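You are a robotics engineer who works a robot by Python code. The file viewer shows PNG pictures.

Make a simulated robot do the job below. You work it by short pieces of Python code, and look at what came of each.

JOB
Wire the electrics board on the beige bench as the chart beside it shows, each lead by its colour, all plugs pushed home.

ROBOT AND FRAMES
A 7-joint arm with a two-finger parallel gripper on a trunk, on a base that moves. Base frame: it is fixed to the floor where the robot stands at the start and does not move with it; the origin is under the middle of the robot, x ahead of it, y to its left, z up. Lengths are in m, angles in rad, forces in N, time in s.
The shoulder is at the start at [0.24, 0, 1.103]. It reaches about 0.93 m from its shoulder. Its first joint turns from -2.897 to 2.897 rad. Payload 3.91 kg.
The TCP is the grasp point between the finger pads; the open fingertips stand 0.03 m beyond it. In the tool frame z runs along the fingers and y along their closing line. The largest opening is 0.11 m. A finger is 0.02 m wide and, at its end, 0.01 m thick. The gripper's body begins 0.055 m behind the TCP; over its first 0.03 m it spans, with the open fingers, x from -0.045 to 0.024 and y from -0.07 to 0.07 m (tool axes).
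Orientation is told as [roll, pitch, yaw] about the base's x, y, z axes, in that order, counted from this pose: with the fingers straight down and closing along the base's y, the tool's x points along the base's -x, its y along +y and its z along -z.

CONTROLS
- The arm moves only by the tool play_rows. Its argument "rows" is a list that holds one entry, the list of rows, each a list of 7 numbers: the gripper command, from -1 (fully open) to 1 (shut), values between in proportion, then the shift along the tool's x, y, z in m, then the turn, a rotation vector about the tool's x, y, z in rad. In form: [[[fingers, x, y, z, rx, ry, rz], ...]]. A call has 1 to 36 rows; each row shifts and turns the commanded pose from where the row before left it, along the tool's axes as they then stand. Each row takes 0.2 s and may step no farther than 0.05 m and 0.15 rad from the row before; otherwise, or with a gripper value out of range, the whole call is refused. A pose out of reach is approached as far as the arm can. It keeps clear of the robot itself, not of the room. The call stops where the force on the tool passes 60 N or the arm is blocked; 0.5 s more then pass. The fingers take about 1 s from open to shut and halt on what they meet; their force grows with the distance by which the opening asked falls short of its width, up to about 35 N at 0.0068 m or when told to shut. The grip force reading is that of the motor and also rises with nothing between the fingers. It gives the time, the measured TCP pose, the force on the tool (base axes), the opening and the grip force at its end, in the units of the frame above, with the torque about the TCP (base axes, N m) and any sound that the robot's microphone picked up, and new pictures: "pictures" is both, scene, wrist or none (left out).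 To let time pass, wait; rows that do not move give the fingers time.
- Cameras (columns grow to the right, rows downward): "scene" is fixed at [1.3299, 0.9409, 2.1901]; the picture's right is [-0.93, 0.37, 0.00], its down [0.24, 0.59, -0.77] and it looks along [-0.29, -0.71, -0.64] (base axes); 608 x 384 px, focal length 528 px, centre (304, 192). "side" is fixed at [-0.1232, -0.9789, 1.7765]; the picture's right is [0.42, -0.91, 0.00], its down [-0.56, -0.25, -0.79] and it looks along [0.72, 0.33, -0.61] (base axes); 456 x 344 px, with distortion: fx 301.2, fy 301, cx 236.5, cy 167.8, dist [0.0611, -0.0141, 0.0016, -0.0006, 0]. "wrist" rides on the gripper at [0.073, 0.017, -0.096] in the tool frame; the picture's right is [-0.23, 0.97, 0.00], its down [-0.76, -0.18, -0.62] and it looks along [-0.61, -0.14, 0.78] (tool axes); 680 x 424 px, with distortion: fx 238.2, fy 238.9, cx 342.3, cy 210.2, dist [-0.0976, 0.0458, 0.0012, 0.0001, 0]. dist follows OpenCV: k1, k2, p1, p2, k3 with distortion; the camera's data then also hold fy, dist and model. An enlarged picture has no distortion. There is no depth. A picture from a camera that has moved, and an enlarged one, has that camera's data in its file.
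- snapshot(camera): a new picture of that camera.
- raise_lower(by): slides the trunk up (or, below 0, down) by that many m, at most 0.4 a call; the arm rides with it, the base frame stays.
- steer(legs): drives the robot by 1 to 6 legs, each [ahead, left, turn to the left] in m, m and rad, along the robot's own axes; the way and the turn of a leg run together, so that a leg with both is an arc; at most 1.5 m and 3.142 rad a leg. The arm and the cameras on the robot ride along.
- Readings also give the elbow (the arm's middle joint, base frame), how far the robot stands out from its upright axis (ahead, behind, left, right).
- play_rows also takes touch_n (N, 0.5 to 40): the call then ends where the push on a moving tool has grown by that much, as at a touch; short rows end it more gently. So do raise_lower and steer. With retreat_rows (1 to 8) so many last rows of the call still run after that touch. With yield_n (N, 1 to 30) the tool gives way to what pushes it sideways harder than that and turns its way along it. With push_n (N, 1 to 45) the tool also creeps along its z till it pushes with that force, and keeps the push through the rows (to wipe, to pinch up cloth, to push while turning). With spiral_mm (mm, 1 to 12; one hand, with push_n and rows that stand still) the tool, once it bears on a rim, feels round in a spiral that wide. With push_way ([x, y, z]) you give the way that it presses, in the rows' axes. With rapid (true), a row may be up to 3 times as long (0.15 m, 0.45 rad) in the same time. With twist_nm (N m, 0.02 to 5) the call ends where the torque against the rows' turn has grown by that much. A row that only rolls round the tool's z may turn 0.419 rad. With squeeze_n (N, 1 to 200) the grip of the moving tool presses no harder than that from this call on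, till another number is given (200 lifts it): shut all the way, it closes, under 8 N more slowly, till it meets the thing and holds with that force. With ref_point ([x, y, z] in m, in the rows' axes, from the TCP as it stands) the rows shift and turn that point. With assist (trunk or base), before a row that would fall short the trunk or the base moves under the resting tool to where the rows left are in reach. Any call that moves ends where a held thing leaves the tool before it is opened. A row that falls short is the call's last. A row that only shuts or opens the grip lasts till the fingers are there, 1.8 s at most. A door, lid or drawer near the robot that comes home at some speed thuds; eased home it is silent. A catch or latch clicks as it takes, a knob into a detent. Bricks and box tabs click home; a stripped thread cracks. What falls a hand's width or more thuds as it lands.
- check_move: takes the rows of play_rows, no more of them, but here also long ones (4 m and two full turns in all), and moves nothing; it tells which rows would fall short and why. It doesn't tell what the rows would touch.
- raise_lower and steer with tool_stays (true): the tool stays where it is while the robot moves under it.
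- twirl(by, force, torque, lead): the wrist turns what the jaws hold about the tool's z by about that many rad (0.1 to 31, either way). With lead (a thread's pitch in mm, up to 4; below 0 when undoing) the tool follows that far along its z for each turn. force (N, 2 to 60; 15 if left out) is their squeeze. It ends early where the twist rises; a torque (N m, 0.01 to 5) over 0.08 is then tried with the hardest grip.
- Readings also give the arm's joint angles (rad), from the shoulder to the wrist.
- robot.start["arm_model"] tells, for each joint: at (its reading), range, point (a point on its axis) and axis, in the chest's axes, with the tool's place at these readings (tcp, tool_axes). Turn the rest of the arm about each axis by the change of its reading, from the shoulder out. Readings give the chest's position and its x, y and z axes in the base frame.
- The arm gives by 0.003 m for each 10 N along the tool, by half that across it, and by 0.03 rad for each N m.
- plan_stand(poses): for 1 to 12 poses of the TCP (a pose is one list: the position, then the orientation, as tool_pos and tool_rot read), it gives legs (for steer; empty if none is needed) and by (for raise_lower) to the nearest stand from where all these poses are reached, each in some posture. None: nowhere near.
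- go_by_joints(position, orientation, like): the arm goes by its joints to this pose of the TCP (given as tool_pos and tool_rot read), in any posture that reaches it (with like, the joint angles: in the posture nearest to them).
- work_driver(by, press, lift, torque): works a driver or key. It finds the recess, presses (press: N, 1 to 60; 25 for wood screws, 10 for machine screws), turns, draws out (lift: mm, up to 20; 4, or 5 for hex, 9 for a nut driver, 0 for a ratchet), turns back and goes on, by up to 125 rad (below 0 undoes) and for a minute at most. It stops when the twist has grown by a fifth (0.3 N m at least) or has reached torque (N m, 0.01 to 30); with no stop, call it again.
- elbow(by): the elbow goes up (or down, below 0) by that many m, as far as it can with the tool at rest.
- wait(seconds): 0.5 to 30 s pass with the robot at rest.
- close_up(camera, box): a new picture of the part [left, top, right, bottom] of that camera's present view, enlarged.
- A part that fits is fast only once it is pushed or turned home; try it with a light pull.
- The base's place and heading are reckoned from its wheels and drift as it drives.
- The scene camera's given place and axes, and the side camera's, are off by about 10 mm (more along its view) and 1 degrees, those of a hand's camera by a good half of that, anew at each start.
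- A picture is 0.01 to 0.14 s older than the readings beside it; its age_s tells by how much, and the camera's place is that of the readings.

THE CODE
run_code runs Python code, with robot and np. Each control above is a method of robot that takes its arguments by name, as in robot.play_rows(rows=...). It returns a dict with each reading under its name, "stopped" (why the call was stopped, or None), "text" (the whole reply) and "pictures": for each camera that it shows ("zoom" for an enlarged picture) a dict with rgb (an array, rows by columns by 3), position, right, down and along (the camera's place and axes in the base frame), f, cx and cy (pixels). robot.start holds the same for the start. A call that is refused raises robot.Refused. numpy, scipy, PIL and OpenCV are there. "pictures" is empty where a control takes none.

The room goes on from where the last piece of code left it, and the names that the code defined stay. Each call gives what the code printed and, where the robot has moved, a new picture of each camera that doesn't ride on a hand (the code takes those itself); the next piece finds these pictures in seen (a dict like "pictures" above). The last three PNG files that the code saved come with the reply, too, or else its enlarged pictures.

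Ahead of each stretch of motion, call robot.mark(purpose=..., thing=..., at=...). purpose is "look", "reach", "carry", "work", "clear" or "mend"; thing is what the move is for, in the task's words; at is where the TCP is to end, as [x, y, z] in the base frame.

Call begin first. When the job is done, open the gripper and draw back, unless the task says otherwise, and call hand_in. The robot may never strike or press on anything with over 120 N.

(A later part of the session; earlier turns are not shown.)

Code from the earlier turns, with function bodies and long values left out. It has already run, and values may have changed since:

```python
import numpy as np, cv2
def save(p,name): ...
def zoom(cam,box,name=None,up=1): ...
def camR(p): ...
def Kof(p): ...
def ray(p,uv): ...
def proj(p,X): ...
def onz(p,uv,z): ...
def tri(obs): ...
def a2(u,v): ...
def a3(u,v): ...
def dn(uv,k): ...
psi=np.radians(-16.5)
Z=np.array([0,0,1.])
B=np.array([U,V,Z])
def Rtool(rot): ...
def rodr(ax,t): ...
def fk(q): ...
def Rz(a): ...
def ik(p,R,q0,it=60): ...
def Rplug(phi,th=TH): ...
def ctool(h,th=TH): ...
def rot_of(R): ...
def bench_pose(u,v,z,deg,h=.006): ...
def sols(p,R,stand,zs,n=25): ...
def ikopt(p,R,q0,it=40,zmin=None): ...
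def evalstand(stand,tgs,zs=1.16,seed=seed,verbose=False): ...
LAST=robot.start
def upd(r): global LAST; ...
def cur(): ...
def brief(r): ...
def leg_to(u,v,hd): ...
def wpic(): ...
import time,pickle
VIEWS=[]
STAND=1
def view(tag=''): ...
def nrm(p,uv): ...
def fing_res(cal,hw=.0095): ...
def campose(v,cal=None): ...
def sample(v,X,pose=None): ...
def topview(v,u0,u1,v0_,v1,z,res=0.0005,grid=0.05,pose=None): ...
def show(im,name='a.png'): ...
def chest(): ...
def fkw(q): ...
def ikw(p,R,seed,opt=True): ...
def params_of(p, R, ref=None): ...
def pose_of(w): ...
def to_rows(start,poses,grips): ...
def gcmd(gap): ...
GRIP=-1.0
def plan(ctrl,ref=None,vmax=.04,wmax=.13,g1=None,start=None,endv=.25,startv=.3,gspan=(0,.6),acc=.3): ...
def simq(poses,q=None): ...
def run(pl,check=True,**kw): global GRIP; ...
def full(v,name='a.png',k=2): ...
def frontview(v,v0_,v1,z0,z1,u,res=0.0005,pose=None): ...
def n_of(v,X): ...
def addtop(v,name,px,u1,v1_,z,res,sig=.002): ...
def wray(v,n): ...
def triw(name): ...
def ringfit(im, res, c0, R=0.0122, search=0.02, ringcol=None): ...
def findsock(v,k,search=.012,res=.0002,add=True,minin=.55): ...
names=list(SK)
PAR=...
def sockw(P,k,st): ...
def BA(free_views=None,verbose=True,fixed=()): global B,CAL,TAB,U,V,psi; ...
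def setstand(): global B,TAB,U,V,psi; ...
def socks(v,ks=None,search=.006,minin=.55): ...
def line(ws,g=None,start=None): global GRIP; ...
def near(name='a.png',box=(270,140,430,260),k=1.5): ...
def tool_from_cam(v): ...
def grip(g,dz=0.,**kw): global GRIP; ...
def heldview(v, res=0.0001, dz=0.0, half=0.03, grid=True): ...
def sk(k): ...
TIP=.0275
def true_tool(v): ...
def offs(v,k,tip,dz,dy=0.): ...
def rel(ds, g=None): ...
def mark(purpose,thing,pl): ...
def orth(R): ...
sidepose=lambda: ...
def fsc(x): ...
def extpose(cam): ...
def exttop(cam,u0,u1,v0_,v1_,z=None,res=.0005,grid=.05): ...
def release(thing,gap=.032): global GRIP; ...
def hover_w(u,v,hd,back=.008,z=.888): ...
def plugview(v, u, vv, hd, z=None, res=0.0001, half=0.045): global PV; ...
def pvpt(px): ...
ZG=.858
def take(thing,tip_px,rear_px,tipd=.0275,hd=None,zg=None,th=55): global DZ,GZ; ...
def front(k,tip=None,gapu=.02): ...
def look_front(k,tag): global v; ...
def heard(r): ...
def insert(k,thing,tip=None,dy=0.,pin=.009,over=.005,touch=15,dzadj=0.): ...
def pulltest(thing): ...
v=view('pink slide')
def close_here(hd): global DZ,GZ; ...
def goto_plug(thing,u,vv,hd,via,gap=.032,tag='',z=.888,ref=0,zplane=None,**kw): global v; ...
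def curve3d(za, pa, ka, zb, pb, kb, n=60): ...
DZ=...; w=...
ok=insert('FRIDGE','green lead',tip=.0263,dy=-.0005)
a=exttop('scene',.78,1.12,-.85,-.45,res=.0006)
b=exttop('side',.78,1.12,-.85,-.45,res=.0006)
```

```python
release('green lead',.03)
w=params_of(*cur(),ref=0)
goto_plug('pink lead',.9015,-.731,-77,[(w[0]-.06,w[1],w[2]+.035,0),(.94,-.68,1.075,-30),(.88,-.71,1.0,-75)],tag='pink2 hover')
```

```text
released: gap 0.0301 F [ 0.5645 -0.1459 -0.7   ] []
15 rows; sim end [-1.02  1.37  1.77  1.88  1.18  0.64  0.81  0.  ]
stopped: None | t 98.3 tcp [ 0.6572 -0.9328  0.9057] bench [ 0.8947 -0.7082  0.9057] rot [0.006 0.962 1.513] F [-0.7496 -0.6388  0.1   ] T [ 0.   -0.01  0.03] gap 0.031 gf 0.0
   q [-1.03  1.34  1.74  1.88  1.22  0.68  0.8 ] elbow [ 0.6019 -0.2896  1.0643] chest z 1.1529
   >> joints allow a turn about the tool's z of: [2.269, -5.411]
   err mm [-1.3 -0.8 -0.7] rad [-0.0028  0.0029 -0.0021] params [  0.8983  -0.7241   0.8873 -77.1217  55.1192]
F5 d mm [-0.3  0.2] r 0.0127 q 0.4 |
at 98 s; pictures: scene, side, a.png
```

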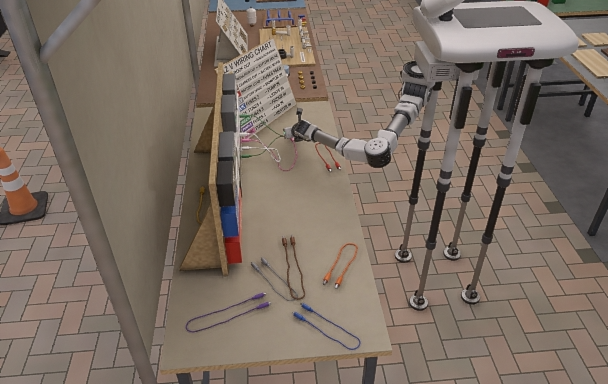

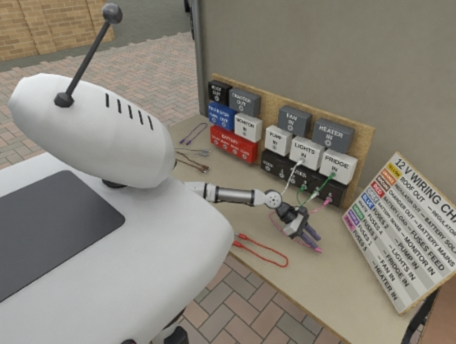

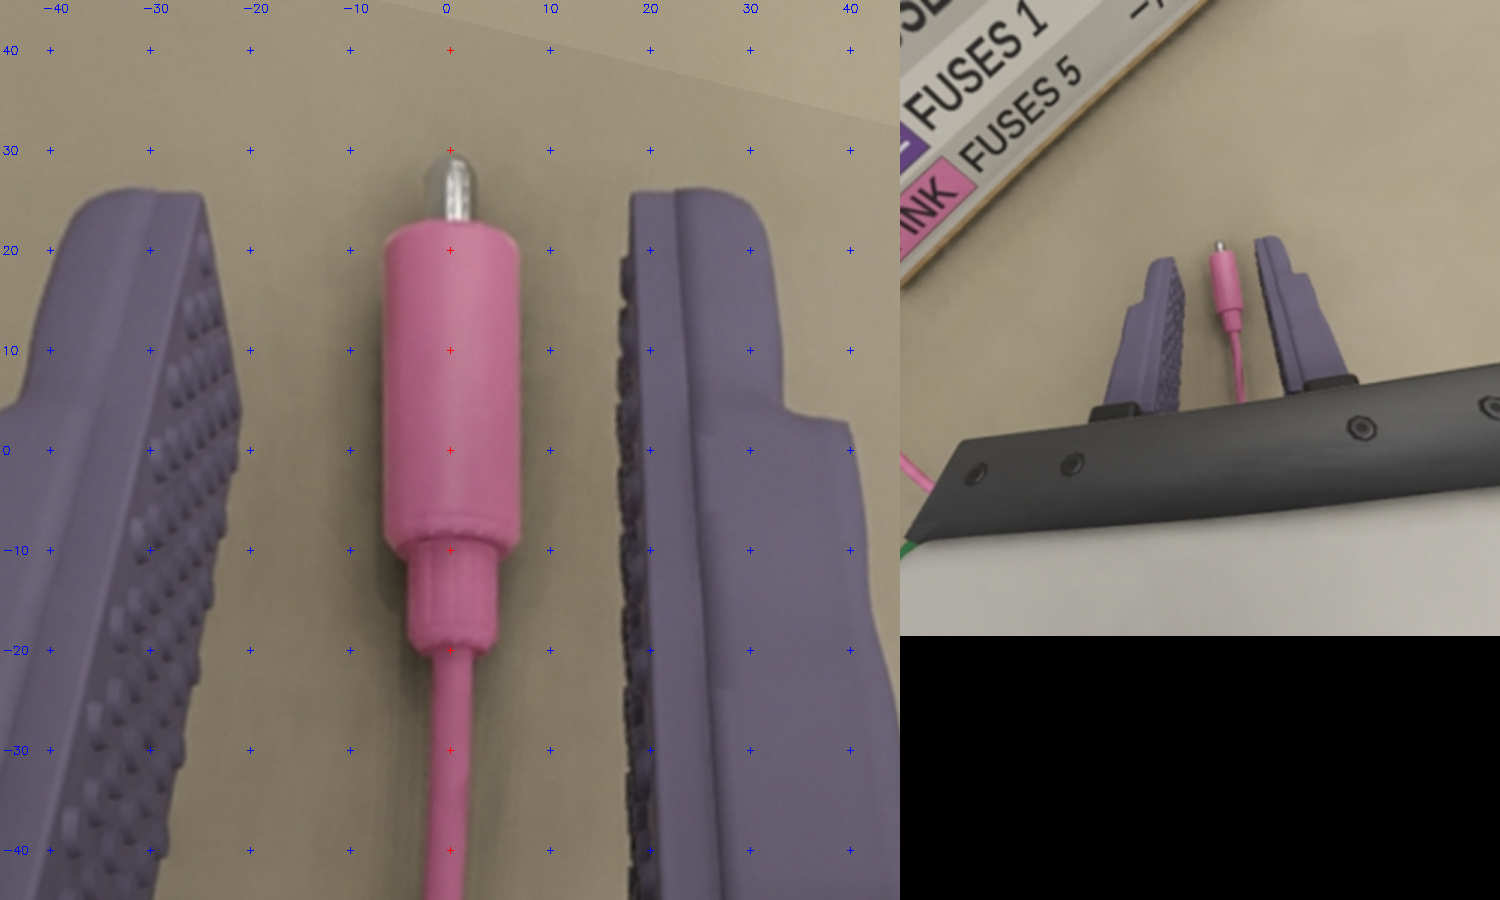

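```python
def take(thing,tip_px,rear_px,tipd=.0275,hd=None,zg=None,th=55,axz=.856):
    global DZ,GZ
    t=pvpt(tip_px);r_=pvpt(rear_px);a=(t-r_)/np.linalg.norm(t-r_);c=t-a*tipd
    p1,R1=cur();p2,R2=true_tool(v);ps=p2+np.array([.25,.25,.45])*(p1-p2);st=(ps,orth(R1+R2))
    w=params_of(*st,ref=PV[2]);h=np.degrees(np.arctan2(a[1],a[0]));h=w[3]+(h-w[3]+180)%360-180
    print('plug',c,round(h,1));hd=h if hd is None else hd;zg=ZG if zg is None else zg
    ws=[]
    for f in (.12,.3,.5,.68,.82,.92,.97,1.):
        g=min(1,f/.68);ws.append((w[0]+g*(c[0]-w[0]),w[1]+g*(c[1]-w[1]),w[2]+f*(zg-w[2]),w[3]+g*(hd-w[3]),th))
    pl=line(ws,start=st);mark('reach',thing,pl);r=run(pl,touch_n=5)
    if r is None: return False
    w=params_of(*cur(),ref=hd)
    if r['stopped'] and w[2]>zg+.0025: print('stopped high; not closing');return False
    r=upd(robot.play_rows(rows=[([[GRIP]+list(map(float,cur()[1].T@(Z*.0005)))+[0,0,0]] if r['stopped'] else [])+[[1.,0,0,0,0,0,0]]]));globals()['GRIP']=1.
    w2=params_of(*cur(),ref=hd);w3=params_of(*tool_from_cam(dict(full=wpic())),ref=hd)
    GZ=(zg+w2[2]+w3[2])/3;DZ=axz-GZ;print('gap',r['finger_gap'],'grip z',round(GZ,4),round(w2[2],4),round(w3[2],4),'DZ',round(DZ,4));return r['finger_gap']>.008
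if take('pink lead',(451,155),(452,650)):
    w=params_of(*cur(),ref=-77);f=front('HEATER')
    pl=plan([(w[0]-.02,w[1],.93,-68),(.87,-.68,1.05,-25),(.94,-.61,1.15,0),(1.02,f[1],f[2],0),f],vmax=.035)
    print(np.round(simq(pl['poses']),2)[::4])
    mark('carry','pink lead',pl);run(pl);look_front('HEATER','HEATER front')
    zs1=zoom('scene',[225,80,325,180],'b.png',1.5)
```

```text
plug [ 0.9018 -0.733 ] -76.9
stopped: None | t 100.2 tcp [ 0.6556 -0.9417  0.8773] bench [ 0.8957 -0.7172  0.8773] rot [0.007 0.961 1.517] F [0.3552 0.2093 0.8   ] T [ 0.02 -0.02 -0.01] gap 0.031 gf 0.0
   q [-1.    1.3   1.78  1.85  1.24  0.65  0.82] elbow [ 0.6089 -0.298   1.0527] chest z 1.1528
   >> joints allow a turn about the tool's z of: [2.269, -5.585]
   err mm [-2.4 -0.   0.9] rad [-0.002   0.0037 -0.001 ] params [  0.8993  -0.7331   0.8589 -76.9392  55.0621]
gap 0.0119 grip z 0.8584 0.8583 0.8589 DZ -0.0024
[[-1.02  1.34  1.79  1.9   1.28  0.6   0.72  0.  ]
 [-1.12  1.66  1.73  2.26  2.05  0.49 -0.56  0.  ]
 [-1.13  1.67  1.44  2.38  2.23  1.03 -1.12  0.  ]
 [-1.01  1.81  1.33  2.1   2.12  1.24 -1.22  0.  ]
 [-0.85  1.81  1.39  1.75  2.11  1.15 -1.06  0.  ]]
stopped: None | t 104.8 tcp [ 0.8431 -0.8772  1.1869] bench [ 1.0572 -0.6021  1.1869] rot [-0.005  0.958  2.843] F [0.5862 0.4862 0.3   ] T [-0.01  0.    0.  ] gap 0.0119 gf 34.2
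   q [-0.84  1.78  1.36  1.75  2.13  1.18 -1.04] elbow [ 0.6506 -0.3324  1.2355] chest z 1.1557
   >> joints allow a turn about the tool's z of: [4.189, -2.618]
   err mm [-1.2 -3.3  3.2] rad [ 0.0029  0.0019 -0.007 ] params [ 1.0735 -0.6022  1.1685 -0.4019 54.8898]
cam params [ 1.0721 -0.6021  1.1686 -0.4257 54.9963]
FAN d mm [1.3 0.1] r 0.0127 q 1.0 | HEATER d mm [-0.   0.3] r 0.0127 q 1.0 | PUMP d mm [ 1.8 -0.8] r 0.0126 q 0.92 | LIGHTS d mm [ 0.9 -1.1] r 0.0127 q 0.78 | FRIDGE d mm [-0.2 -1. ] r 0.0126 q 0.79 | FEED d mm [ 2.4 -2.2] r 0.0127 q 0.69 | F1 d mm [ 1.7 -2.4] r 0.0127 q 0.78 | F2 d mm [ 2.5 -1.6] r 0.0119 q 0.49 | F3 d mm [-2.9 -2.1] r 0.0148 q 0.17 | F5 d mm [-1.1 -1.9] r 0.013 q 0.28 | 
socket - tip (u,v,z) mm [22.2  3.4 -2.6] axis [ 1.     -0.0078  0.0005]
at 105 s; pictures: scene, side, a.png, b.png
```

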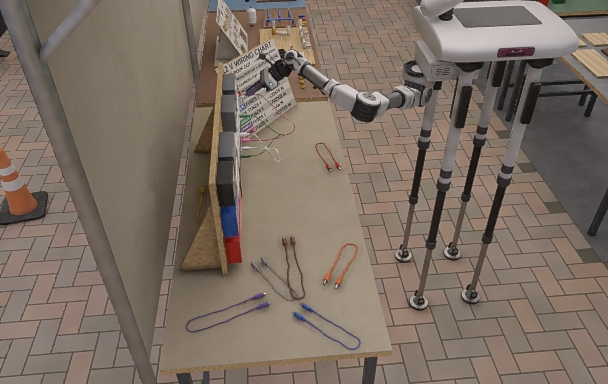

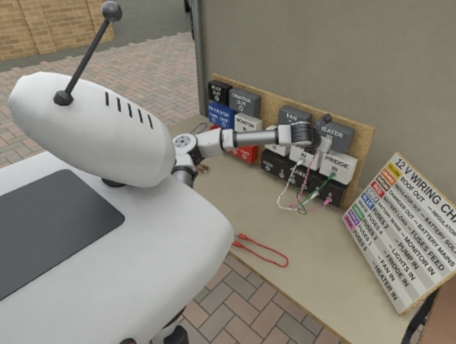

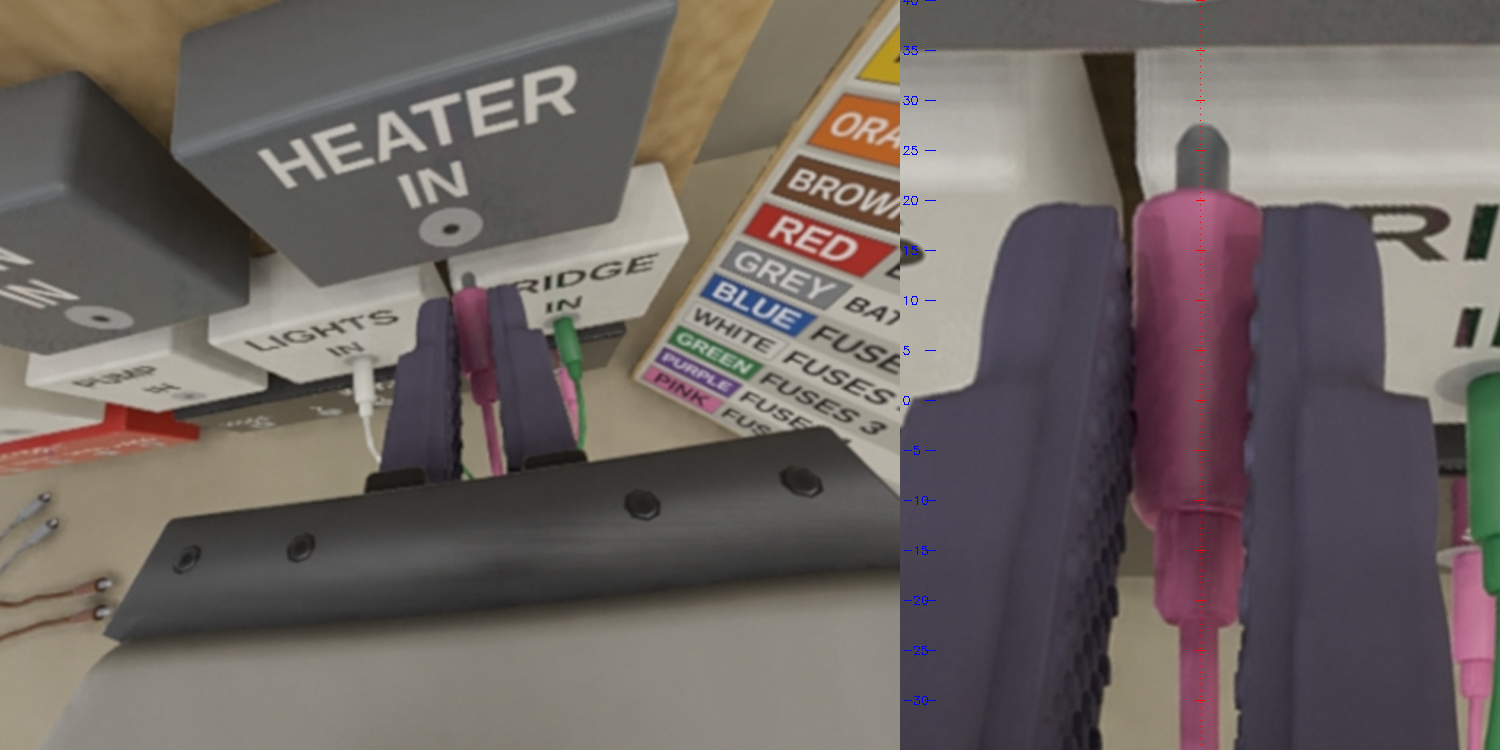

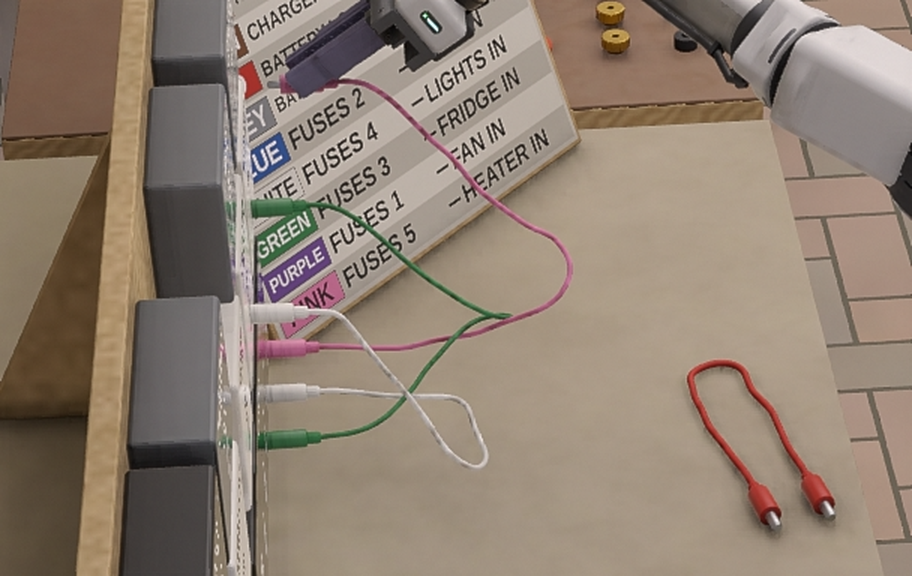

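```python
ok=insert('HEATER','pink lead',tip=.0276,dy=.0002);print(ok)
near('a.png',k=1)
tg={'red1':(.761,-.497,.858,95),'red1b':(.761,-.497,.858,75),'red1c':(.761,-.497,.858,65)}
for k in ['FEED','LOAD']: s=sk(k);tg[k]=(s[0]-.017,s[1],s[2],0)
sd2=np.array([-.6,1.7,2.0,2.0,2.1,1.7,-2.3])
for stand in [(.168,-.572,0),(.10,-.572,0),(.05,-.572,0),(.12,-.68,0),(.05,-.68,0),(.168,-.45,0),(.1,-.45,0)]:
    print(stand,evalstand(stand,tg,zs=1.15,seed=sd2))
```

```text
socket - tip (u,v,z) mm [22.1  3.6 -2.6] axis [ 1.     -0.0078  0.0005]
stopped: None | t 107.8 tcp [ 0.8748 -0.8829  1.1837] bench [ 1.0893 -0.5985  1.1837] rot [-0.006  0.955  2.844] F [-9.7582  0.5546 -0.1   ] T [0.06 0.16 0.04] gap 0.012 gf 35.4
   q [-0.78  1.77  1.38  1.62  2.12  1.14 -0.97] elbow [ 0.671  -0.3489  1.2358] chest z 1.155
   >> joints allow a turn about the tool's z of: [4.189, -2.618]
   >> heard: snap
   err mm [-4.1 -0.1 -0.6] rad [0.0006 0.003  0.0018] params 
depth mm 9.9 of 9.0 ['heard: snap']
pull: F [ 3.2995 -2.0586  2.26  ] moved mm -0.2 [] None
True
(0.168, -0.572, 0) {'red1': -0.03, 'red1b': 0.0, 'red1c': 0.08, 'FEED': 0.64, 'LOAD': 0.12}
(0.1, -0.572, 0) {'red1': 0.02, 'red1b': 0.15, 'red1c': 0.19, 'FEED': 0.7, 'LOAD': 0.0}
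(0.05, -0.572, 0) {'red1': 0.15, 'red1b': 0.21, 'red1c': 0.25, 'FEED': -0.01, 'LOAD': -0.03}
(0.12, -0.68, 0) {'red1': 0.15, 'red1b': 0.22, 'red1c': 0.25, 'FEED': 0.05, 'LOAD': -0.03}
(0.05, -0.68, 0) {'red1': 0.25, 'red1b': 0.28, 'red1c': 0.32, 'FEED': -0.01, 'LOAD': -0.09}
(0.168, -0.45, 0) {'red1': -0.06, 'red1b': -0.03, 'red1c': -0.01, 'FEED': 0.36, 'LOAD': 0.67}
(0.1, -0.45, 0) {'red1': -0.02, 'red1b': 0.04, 'red1c': 0.1, 'FEED': 0.49, 'LOAD': 0.07}
at 109 s; pictures: scene, side, a.png
```

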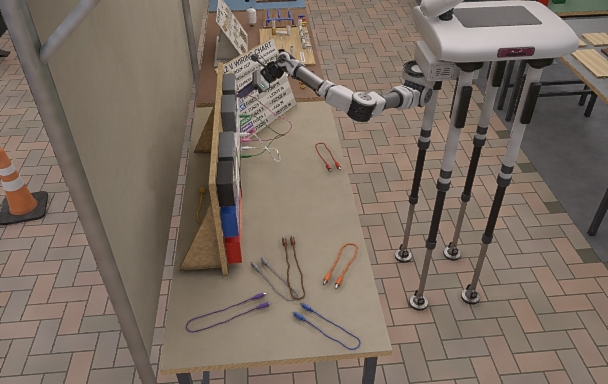

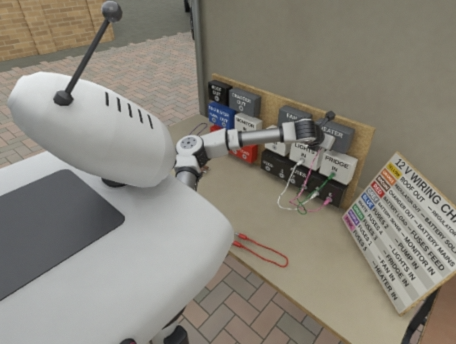

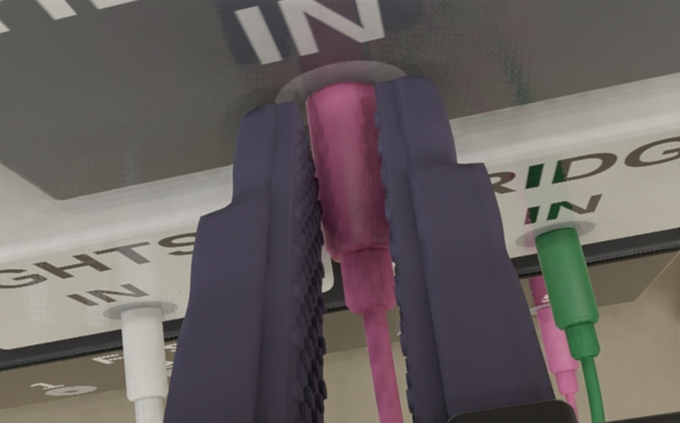

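```python
def evalw(stand,ws,zs=1.15,seed=sd2,verbose=False):
    u,v_,hd=stand; Rb=Rz(psi+hd); c=B.T@np.array([u,v_,0])+Rb@np.array([.14,0,0])+Z*zs;o=[]
    for w in ws:
        p,R=pose_of(list(w)+[55]*(5-len(w))); q,m=ikopt(Rb.T@(p-c),Rb.T@R,seed,zmin=0.97-zs); o.append(round(float(m),2))
        if verbose: print(w,round(m,2),np.round(q,2),np.round(B@(Rb@fk(q)[2][3]+c),2))
    return o
x,y,h=LAST['robot x, y, heading'];st_now=(*(B@np.array([x,y,0]))[:2],h-psi);print(st_now)
for zs in (1.15,1.08,1.02):
    print(zs,evalw(st_now,[(.761,-.497,.858,hd,th) for th in (55,45) for hd in (100,85)],zs=zs))
for stand in [(.05,-.62,0),(.05,-.68,0),(.08,-.72,0),(.0,-.6,0)]:
    print(stand,evalw(stand,[(.761,-.497,.858,100),(.761,-.497,.858,92),(.761,-.505,.9,92)]))
a=exttop('scene',.66,1.14,-.72,.44,res=.001);show(a,'b.png')
```

```text
(np.float64(0.15819612663834245), np.float64(-0.5721263807207508), np.float64(-0.0003763662752822583))
1.15 [-0.03, -0.0, -0.01, 0.04]
1.08 [-0.01, 0.0, -0.01, 0.09]
1.02 [-0.0, 0.08, 0.03, 0.12]
(0.05, -0.62, 0) [0.18, 0.22, 0.19]
(0.05, -0.68, 0) [0.21, 0.24, 0.23]
(0.08, -0.72, 0) [0.22, 0.25, 0.21]
(0.0, -0.6, 0) [0.2, 0.23, 0.22]
at 109 s; pictures: b.png
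```

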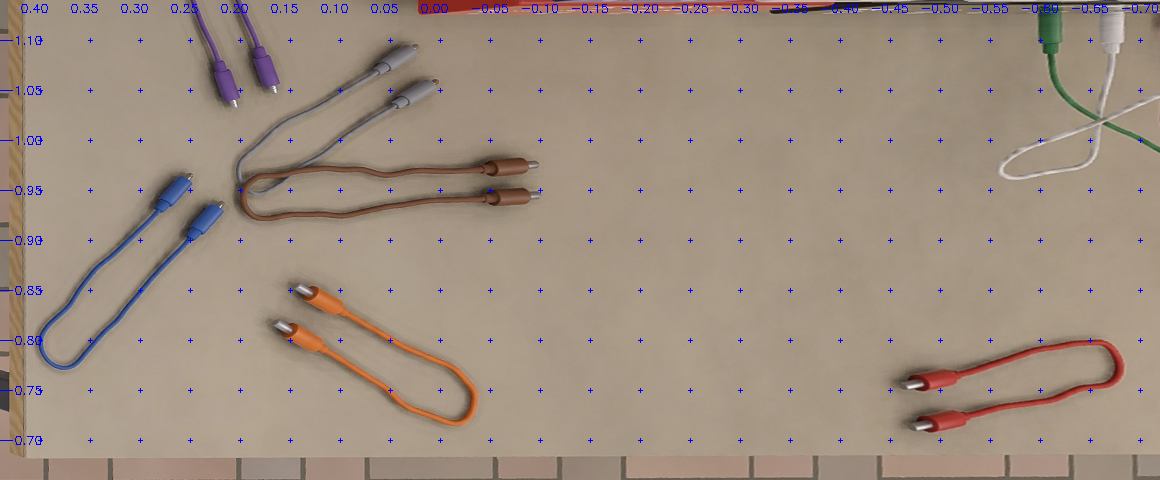

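```python
s=sk('FEED')
print(evalw((.09,-.645,0),[(.761,-.497,.858,95),(.761,-.497,.858,88),(.761,-.505,.9,88),(s[0]-.015,s[1],s[2],0)],verbose=True))
def newstand(leg):
    global STAND
    r=upd(robot.steer(legs=leg if isinstance(leg[0],list) else [leg]));brief(r)
    PAR['st%d'%(STAND+1)]=PAR['st%d'%STAND].copy();STAND+=1;setstand()
    x,y,h=r['robot x, y, heading'];print('stand',STAND,(B@np.array([x,y,0]))[:2],h-psi);return r
release('pink lead',.032)
w=params_of(*cur(),ref=0)
pl=plan([(w[0]-.05,w[1],w[2]+.03,0),(w[0]-.11,w[1]+.02,w[2]+.03,8)]);mark('clear','pink lead',pl);run(pl)
robot.mark(purpose='reach',thing='red lead',at=[float(x) for x in pose_of((.761,-.505,.89,88,55))[0]])
newstand(leg_to(.09,-.645,0))
v=view('A2');full(v,k=1.5);socks(v,search=.012)
```

```text
(0.761, -0.497, 0.858, 95) 0.15 [-0.68  1.83  2.22  1.9   1.81  1.8  -2.85] [ 0.62 -0.45  1.22]
(0.761, -0.497, 0.858, 88) 0.19 [-0.73  1.8   2.19  1.98  1.94  1.82 -2.8 ] [ 0.61 -0.43  1.21]
(0.761, -0.505, 0.9, 88) 0.18 [-0.73  1.9   2.14  2.02  1.85  1.83 -2.78] [ 0.61 -0.44  1.25]
(np.float64(1.1073042807735674), np.float64(-0.33922702265285143), np.float64(0.9084682079658498), 0) 0.0 [-0.73  1.81  2.57  0.93  2.7  -0.18 -1.93] [ 0.61 -0.42  1.21]
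[0.15, 0.19, 0.18, 0.0]
released: gap 0.032 F [ 0.4579 -0.4903 -0.2   ] []
stopped: None | t 111.1 tcp [ 0.7725 -0.8357  1.2147] bench [ 0.9778 -0.5822  1.2147] rot [-0.001  0.964  2.995] F [0.004 1.044 0.5  ] T [-0.02 -0.01  0.  ] gap 0.032 gf 0.0
   q [-0.97  1.87  1.27  1.98  2.08  1.37 -1.25] elbow [ 0.6165 -0.3079  1.2668] chest z 1.1518
   >> joints allow a turn about the tool's z of: [4.363, -2.443]
   err mm [-0.9 -4.3  0.5] rad [ 0.0011 -0.0039  0.0022] params [ 0.994  -0.5799  1.1964  8.1275 55.2331]
stopped: None | t 112.7 tcp [ 0.6883 -0.885   1.2139] bench [ 0.9111 -0.6534  1.2139] rot [-0.002  0.96   2.995] F [-0.1702  0.5754 -0.1   ] T [-0.02  0.02 -0.02] gap 0.032 gf 0.1
   q [-0.97  1.87  1.27  1.98  2.08  1.37 -1.25] elbow [ 0.5456 -0.3781  1.2712] chest z 1.1511
stand 2 [ 0.0902 -0.6455] 0.0036236337247177453
CHARGER d mm [-3.9 -0.1] r 0.0127 q 0.56 | PANEL d mm [-5.8  0.9] r 0.0127 q 0.69 | REGOUT d mm [-5.4  1. ] r 0.0125 q 0.97 | MONITOR d mm [-4.1  1.1] r 0.0124 q 1.0 | SOLAR d mm [-5.4  1.8] r 0.0125 q 0.79 | MAINS d mm [-4.8  1.7] r 0.0127 q 0.72 | SENSE d mm [-4.3  1.7] r 0.0128 q 0.93 | LOAD d mm [-3.8  1.6] r 0.0127 q 0.97 | FAN d mm [-1.9 -0.1] r 0.0126 q 1.0 | HEATER d mm [-0.6 -0. ] r 0.0125 q 0.81 | PUMP d mm [-2.6  1.1] r 0.0124 q 1.0 | LIGHTS d mm [-1.3  1. ] r 0.0125 q 0.79 | FRIDGE d mm [-0.3  1.1] r 0.0124 q 0.82 | FEED d mm [-2.5  1.7] r 0.0126 q 0.97 | F1 d mm [-1.9  1.5] r 0.0127 q 1.0 | F2 d mm [-1.5  1.4] r 0.0127 q 0.99 | F3 d mm [-1.2  1.4] r 0.0127 q 0.64 | F4 d mm [-0.8  1.4] r 0.0127 q 0.81 | F5 d mm [-0.5  1.8] r 0.0128 q 0.81 |
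at 113 s; pictures: scene, side, a.png
```

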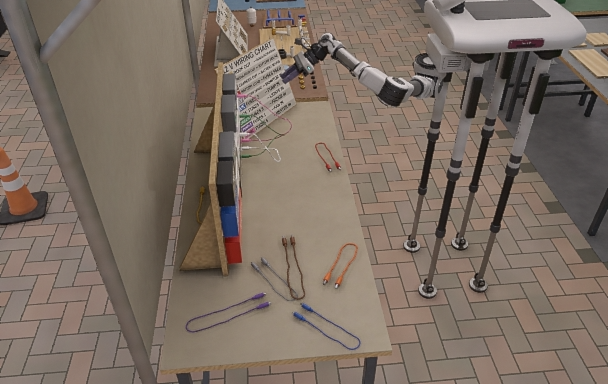

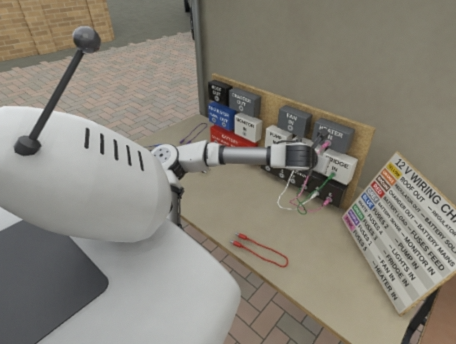

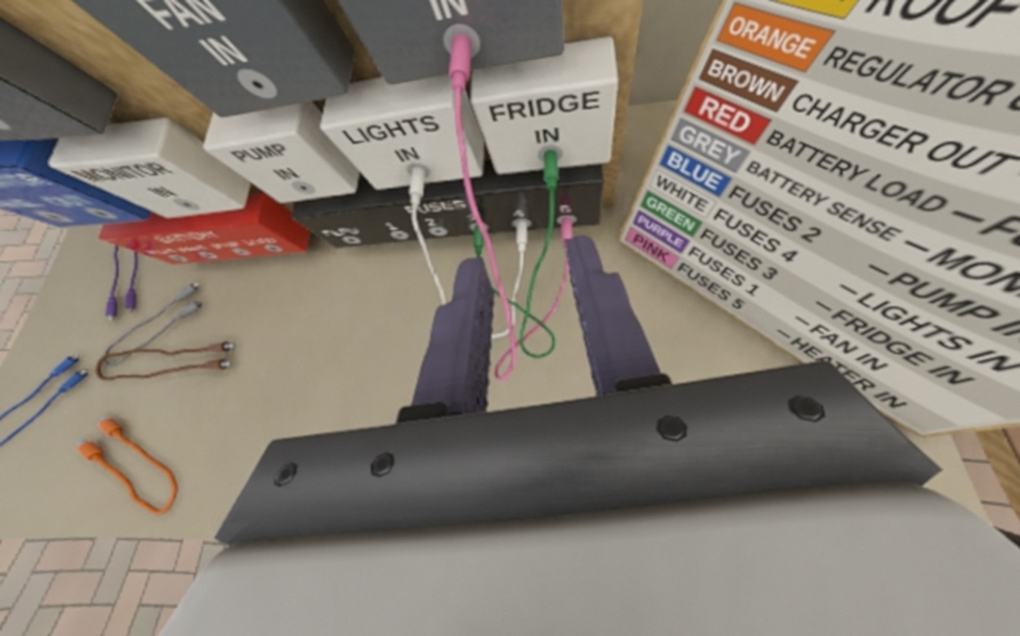

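```python
t0=time.time();BA();print(time.time()-t0);print(dict(zip(names,np.round(PAR['sv'],4).tolist())))
def quickBA(verbose=False):
    ids=[x['id'] for x in VIEWS if x['stand']==STAND][-5:]
    BA(free_views=ids,verbose=verbose,fixed=('cal','sv','rz','ring','side','tab','fing'))
def look_front(k,tag,tip=None):
    global v
    v=view(tag);print('cam params',params_of(*tool_from_cam(v),ref=0));socks(v);quickBA()
    f=cv2.resize(v['full']['rgb'],(1203,750),interpolation=cv2.INTER_CUBIC)[:,150:1050]
    h=heldview(v,dz=DZ)[:750];show(np.hstack([f,h]));offs(v,k,tip or TIP,DZ)
w=params_of(*cur(),ref=0)
goto_plug('red lead',.761,-.499,90,[(.85,-.6,1.17,30),(.77,-.55,1.03,75)],gap=.036,tag='red hover',z=.892,zplane=TAB+.008)
```

```text
cal [-0.0064 -0.0016 -0.0022 -0.0107  0.0023 -0.0005] +- [0.0002 0.0003 0.0007 0.0011 0.0009 0.0014]
rz [0.9085 1.0382 1.163 ] +- [0.0008 0.0008 0.0008]
ring [0.0126] +- [0.]
tab [0.8491] +- [0.001]
fing [ 0.0098  0.0006 -0.0006] +- [0.0002 0.0003 0.0005]
st2 [-0.2891  1.1242  0.0015] +- [0.0027 0.0019 0.0023]
rms 0.42 worst [(0, 'w2tip', array([ 0.0023, -0.0003])), (0, 'w1tip', array([ 0.0016, -0.0001])), (1, 'w1tip', array([0.0012, 0.0008]))]
 adj 13 [-0.1 -0.2  0.3  0.8  0.4 -0.7]
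 adj 15 [-0.1  0.4  1.1  1.1 -0.8  1.4]
 adj 17 [ 0.3 -0.1 -0.7 -0.7 -0.3 -0.5]
 adj 18 [-0.   0.   0.3  1.2 -0.1  0. ]
15.501789331436157
{'ROOF': -0.0098, 'CHARGER': -0.1645, 'PANEL': 0.0152, 'REGOUT': -0.0547, 'MONITOR': -0.1895, 'SOLAR': 0.005, 'MAINS': -0.0598, 'SENSE': -0.1296, 'LOAD': -0.1944, 'FAN': -0.4289, 'HEATER': -0.5988, 'PUMP': -0.3641, 'LIGHTS': -0.5089, 'FRIDGE': -0.6487, 'FEED': -0.3392, 'F1': -0.419, 'F2': -0.4789, 'F3': -0.5388, 'F4': -0.5987, 'F5': -0.6586}
14 rows; sim end [-0.78  1.75  2.03  1.99  1.95  1.97 -2.76  0.  ]
stopped: None | t 115.9 tcp [ 0.5817 -0.7174  0.9107] bench [ 0.7621 -0.5218  0.9107] rot [ 0.006  0.961 -1.857] F [-0.2487  0.1347  0.3   ] T [-0.04  0.    0.  ] gap 0.0363 gf 0.1
   q [-0.72  1.85  2.13  1.98  1.86  1.86 -2.8 ] elbow [ 0.6119 -0.433   1.2338] chest z 1.1536
   >> joints allow a turn about the tool's z of: [5.76, -0.175]
   err mm [1.1 1.5 0.3] rad [ 0.0011 -0.0034 -0.002 ] params [ 0.7622 -0.5055  0.8923 89.8864 55.0619]
at 116 s; pictures: scene, side, a.png
```

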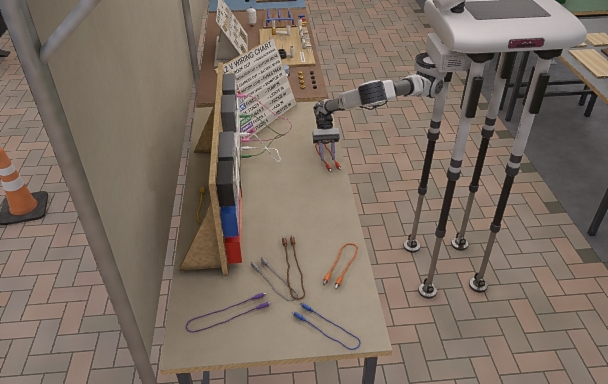

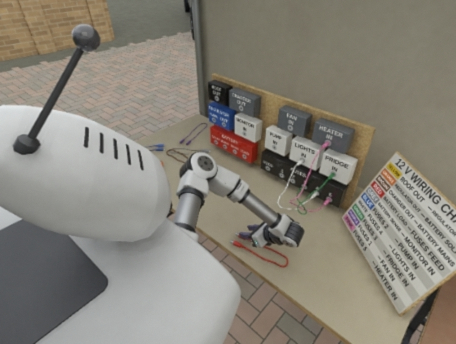

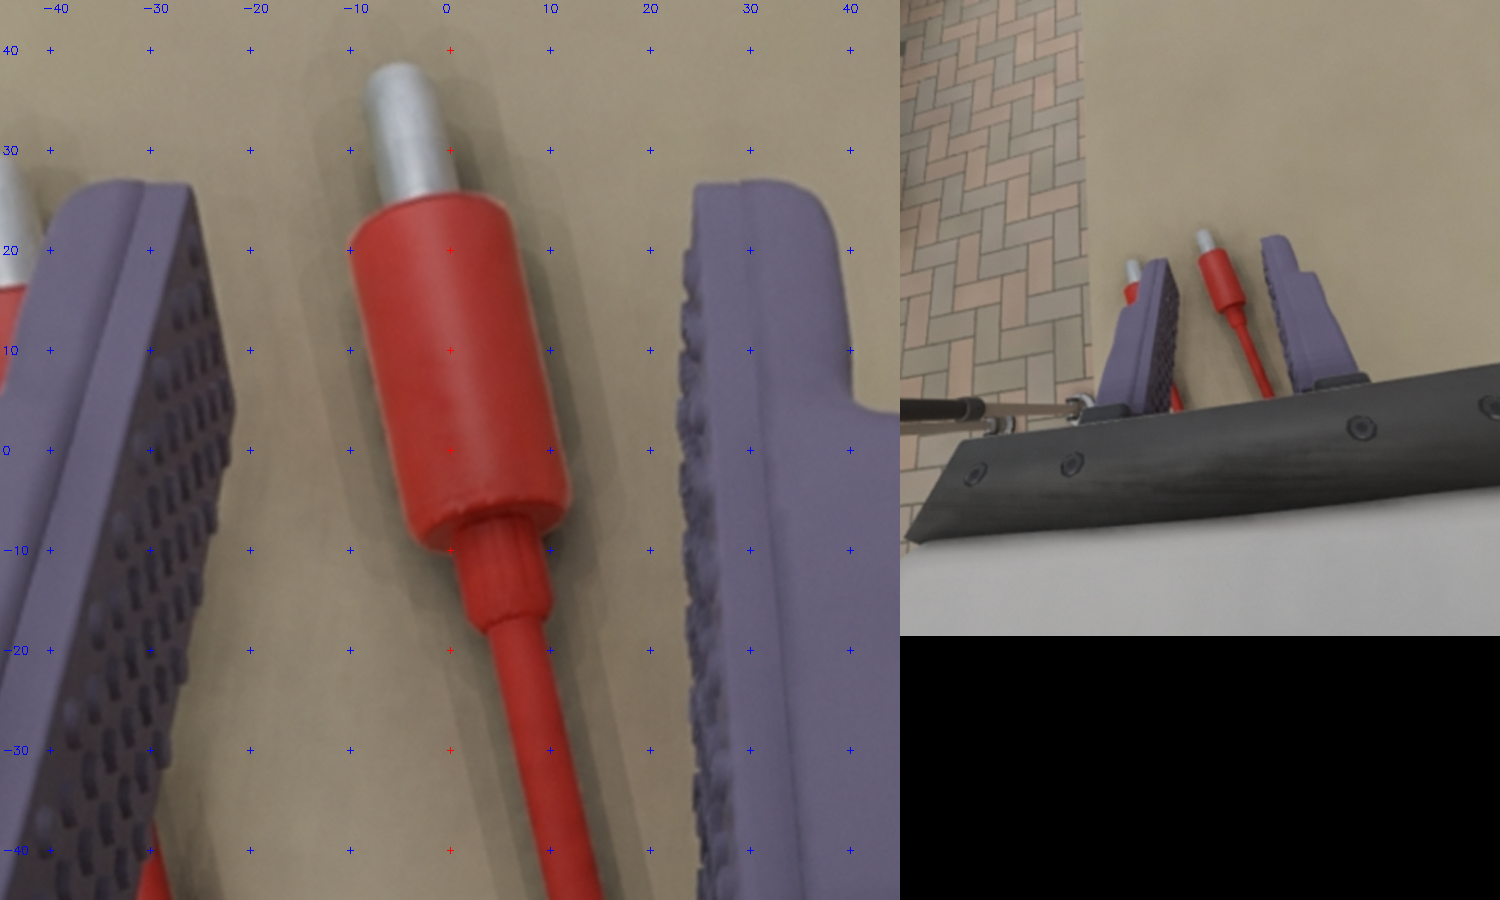

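```python
if take('red lead',(396,70),(512,622),tipd=.0345,hd=92,axz=.8573):
    w=params_of(*cur(),ref=90);f=front('FEED',tip=.0345)
    pl=plan([(w[0]+.015,w[1]+.05,.90,88),(.84,-.37,.92,45),(.95,f[1],.915,8),(1.02,f[1],f[2],0),f],vmax=.032)
    print(np.round(simq(pl['poses']),2)[::4])
    mark('carry','red lead',pl);run(pl);look_front('FEED','FEED front',tip=.0345)
    a=exttop('scene',.66,1.14,-.62,.1,res=.001);show(a,'b.png')
```

```text
plug [ 0.7627 -0.4948] 101.9
stopped: None | t 118.1 tcp [ 0.5846 -0.7063  0.878 ] bench [ 0.7617 -0.5103  0.878 ] rot [-0.003  0.959 -1.827] F [ 0.2954 -0.6424  0.6   ] T [-0.01  0.03 -0.01] gap 0.0363 gf 0.0
   q [-0.71  1.79  2.18  1.93  1.89  1.83 -2.82] elbow [ 0.6143 -0.4334  1.213 ] chest z 1.1536
   >> joints allow a turn about the tool's z of: [5.76, -0.175]
   err mm [-1.5  0.7  1.6] rad [-0.001   0.0017  0.0005] params [ 0.7611 -0.494   0.8596 92.0278 54.9468]
gap 0.0154 grip z 0.8588 0.8596 0.8588 DZ -0.0015
[[-0.74  1.82  2.18  1.94  1.91  1.81 -2.78  0.  ]
 [-0.94  2.01  2.22  2.07  2.24  1.46 -2.44  0.  ]
 [-1.13  2.07  2.27  2.02  2.63  0.92 -2.18  0.  ]
 [-1.12  1.94  2.29  1.61  2.86  0.25 -1.93  0.  ]
 [-0.86  1.84  2.44  1.14  2.81 -0.07 -1.92  0.  ]]
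stopped: None | t 122.7 tcp [ 0.9111 -0.6245  0.9285] bench [ 1.0513 -0.3388  0.9285] rot [0.    0.953 2.854] F [-4.7306  0.4707 -1.3   ] T [0.03 0.07 0.  ] gap 0.0155 gf 34.5
   q [-0.82  1.89  2.52  1.15  2.29 -0.1  -1.48] elbow [ 0.5827 -0.3984  1.2356] chest z 1.1515
   >> joints allow a turn about the tool's z of: [4.887, -1.745]
   err mm [-2.  -1.1  0.1] rad [-0.      0.0069  0.0015] params [ 1.0675 -0.3388  0.91    0.0886 54.6029]
cam params [ 1.0681 -0.3395  0.9091 -0.0834 54.5987]
MAINS d mm [ 3.5 -2.2] r 0.0128 q 0.93 | SENSE d mm [ 2.5 -2.1] r 0.0128 q 1.0 | LOAD d mm [ 1.6 -2. ] r 0.0128 q 1.0 | FEED d mm [ 0.1 -1.6] r 0.0128 q 1.0 | F1 d mm [-0.7 -1.4] r 0.0127 q 1.0 | F2 d mm [-1.2 -1.3] r 0.0127 q 1.0 | F3 d mm [-1.6 -1.1] r 0.0127 q 0.46 | 
socket - tip (u,v,z) mm [20.6  1.8  0.9] axis [ 1.     -0.0023 -0.0071]
at 123 s; pictures: scene, side, a.png, b.png
```

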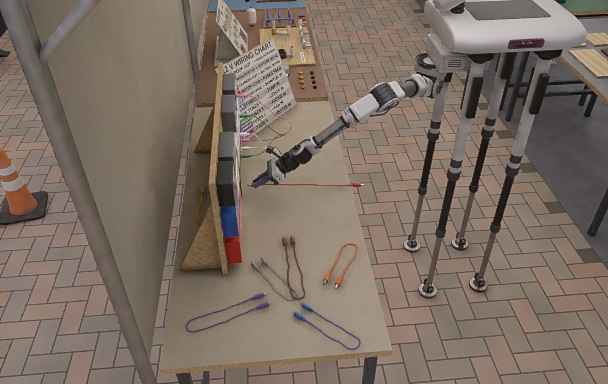

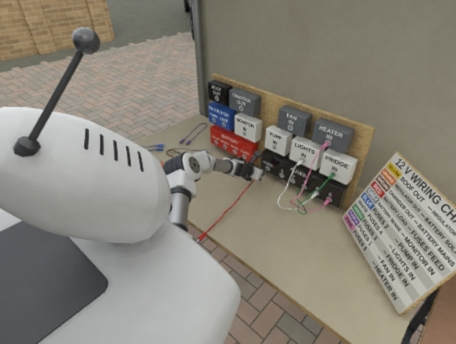

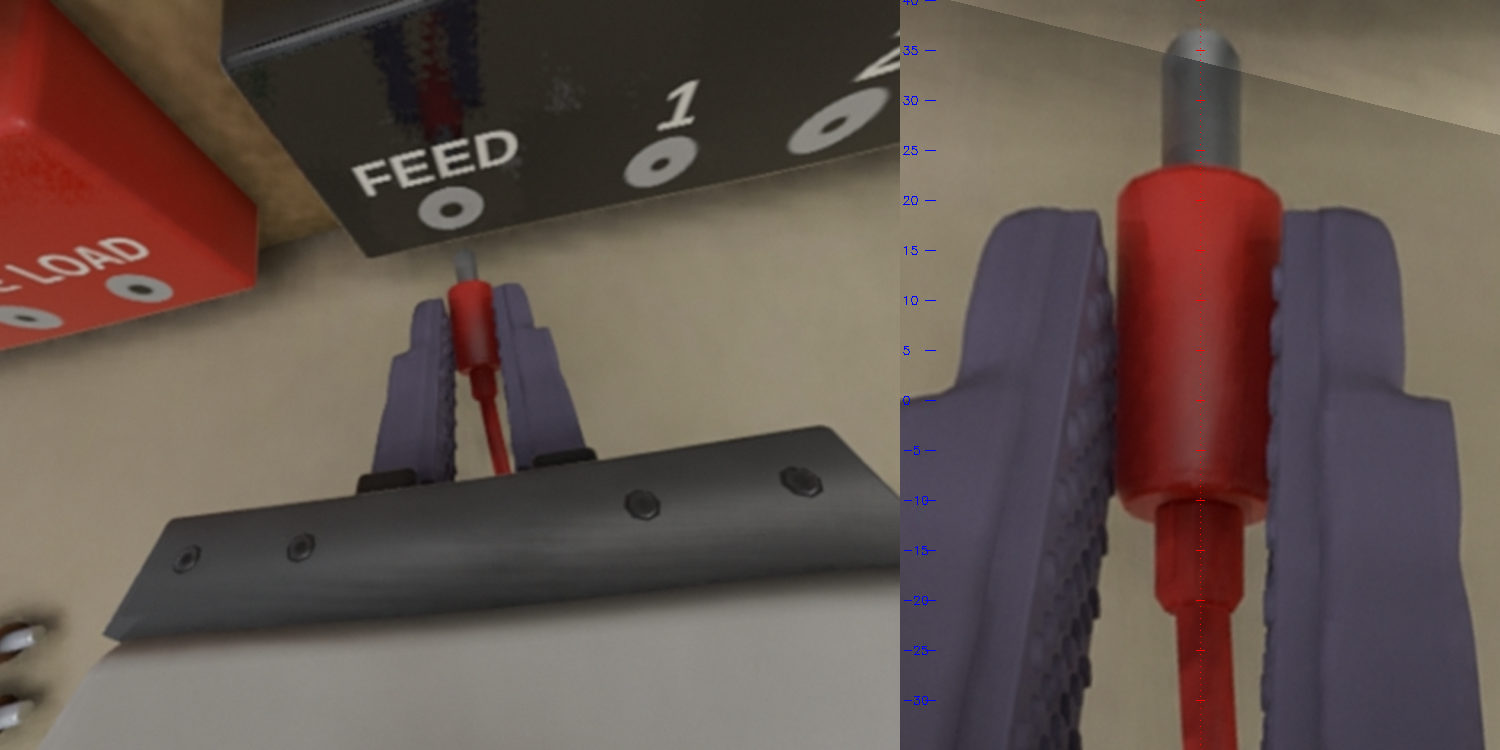

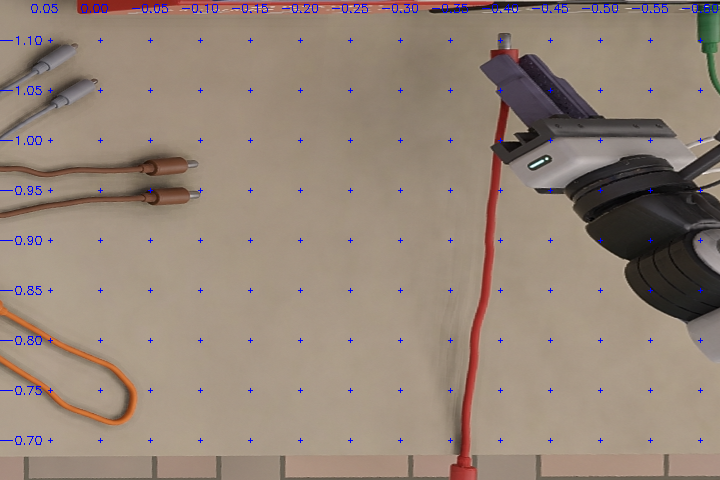

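```python
za=zoom('scene',[330,168,380,202],'a.png',1.5)
zb=zoom('side',[175,200,235,255],'b.png',1.5)
```

```text
at 123 s; pictures: a.png, b.png
```

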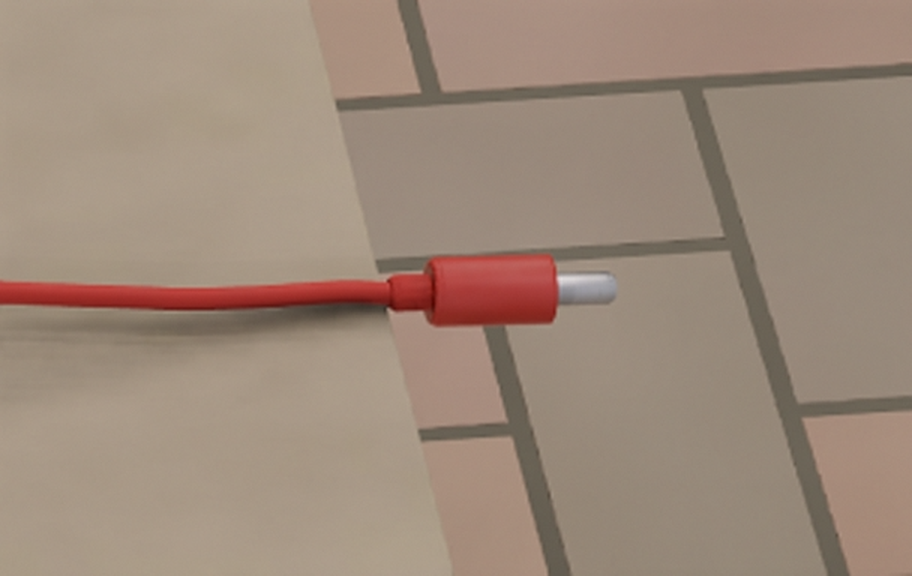

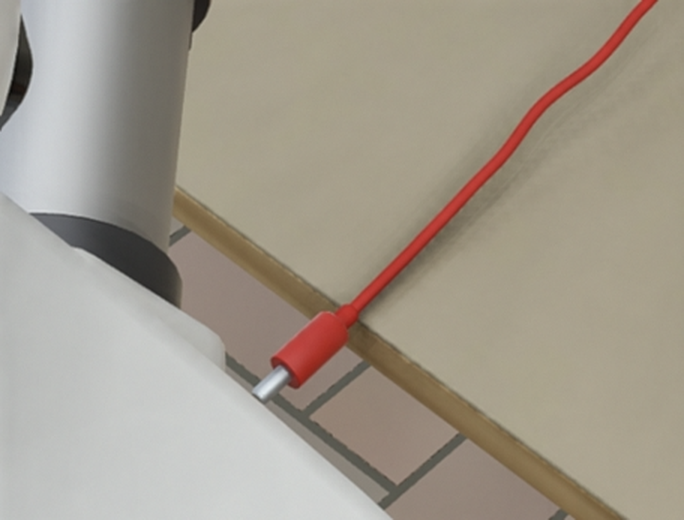

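```python
pl=plan([(1.058,-.335,.97,0),(1.03,-.31,1.04,0),(1.0,-.27,1.12,0),(1.0,-.25,1.15,0)],vmax=.02)
print(np.round(np.linalg.norm(pl['W'][:,:3]-[.685,-.365,.852],axis=1),3))
mark('mend','red lead',pl);run(pl,touch_n=8)
za=zoom('scene',[235,100,385,215],'a.png',1.5)
zb=zoom('side',[185,130,305,240],'b.png',2)
```

```text
[0.387 0.388 0.388 0.389 0.391 0.392 0.394 0.397 0.4   0.405 0.411 0.418 0.426 0.436 0.444 0.449]
NOT RUN: would fall short: row 10, 11, 12, 13, 14, 16 (row 10: joint 2, 5 at its end (1 is at the shoulder); short by 0.011 m and 0.0 rad; another posture of the arm reaches the last pose; with assist the robot looks for a place from which the rows are in reach)
at 123 s; pictures: scene, side, a.png, b.png
```

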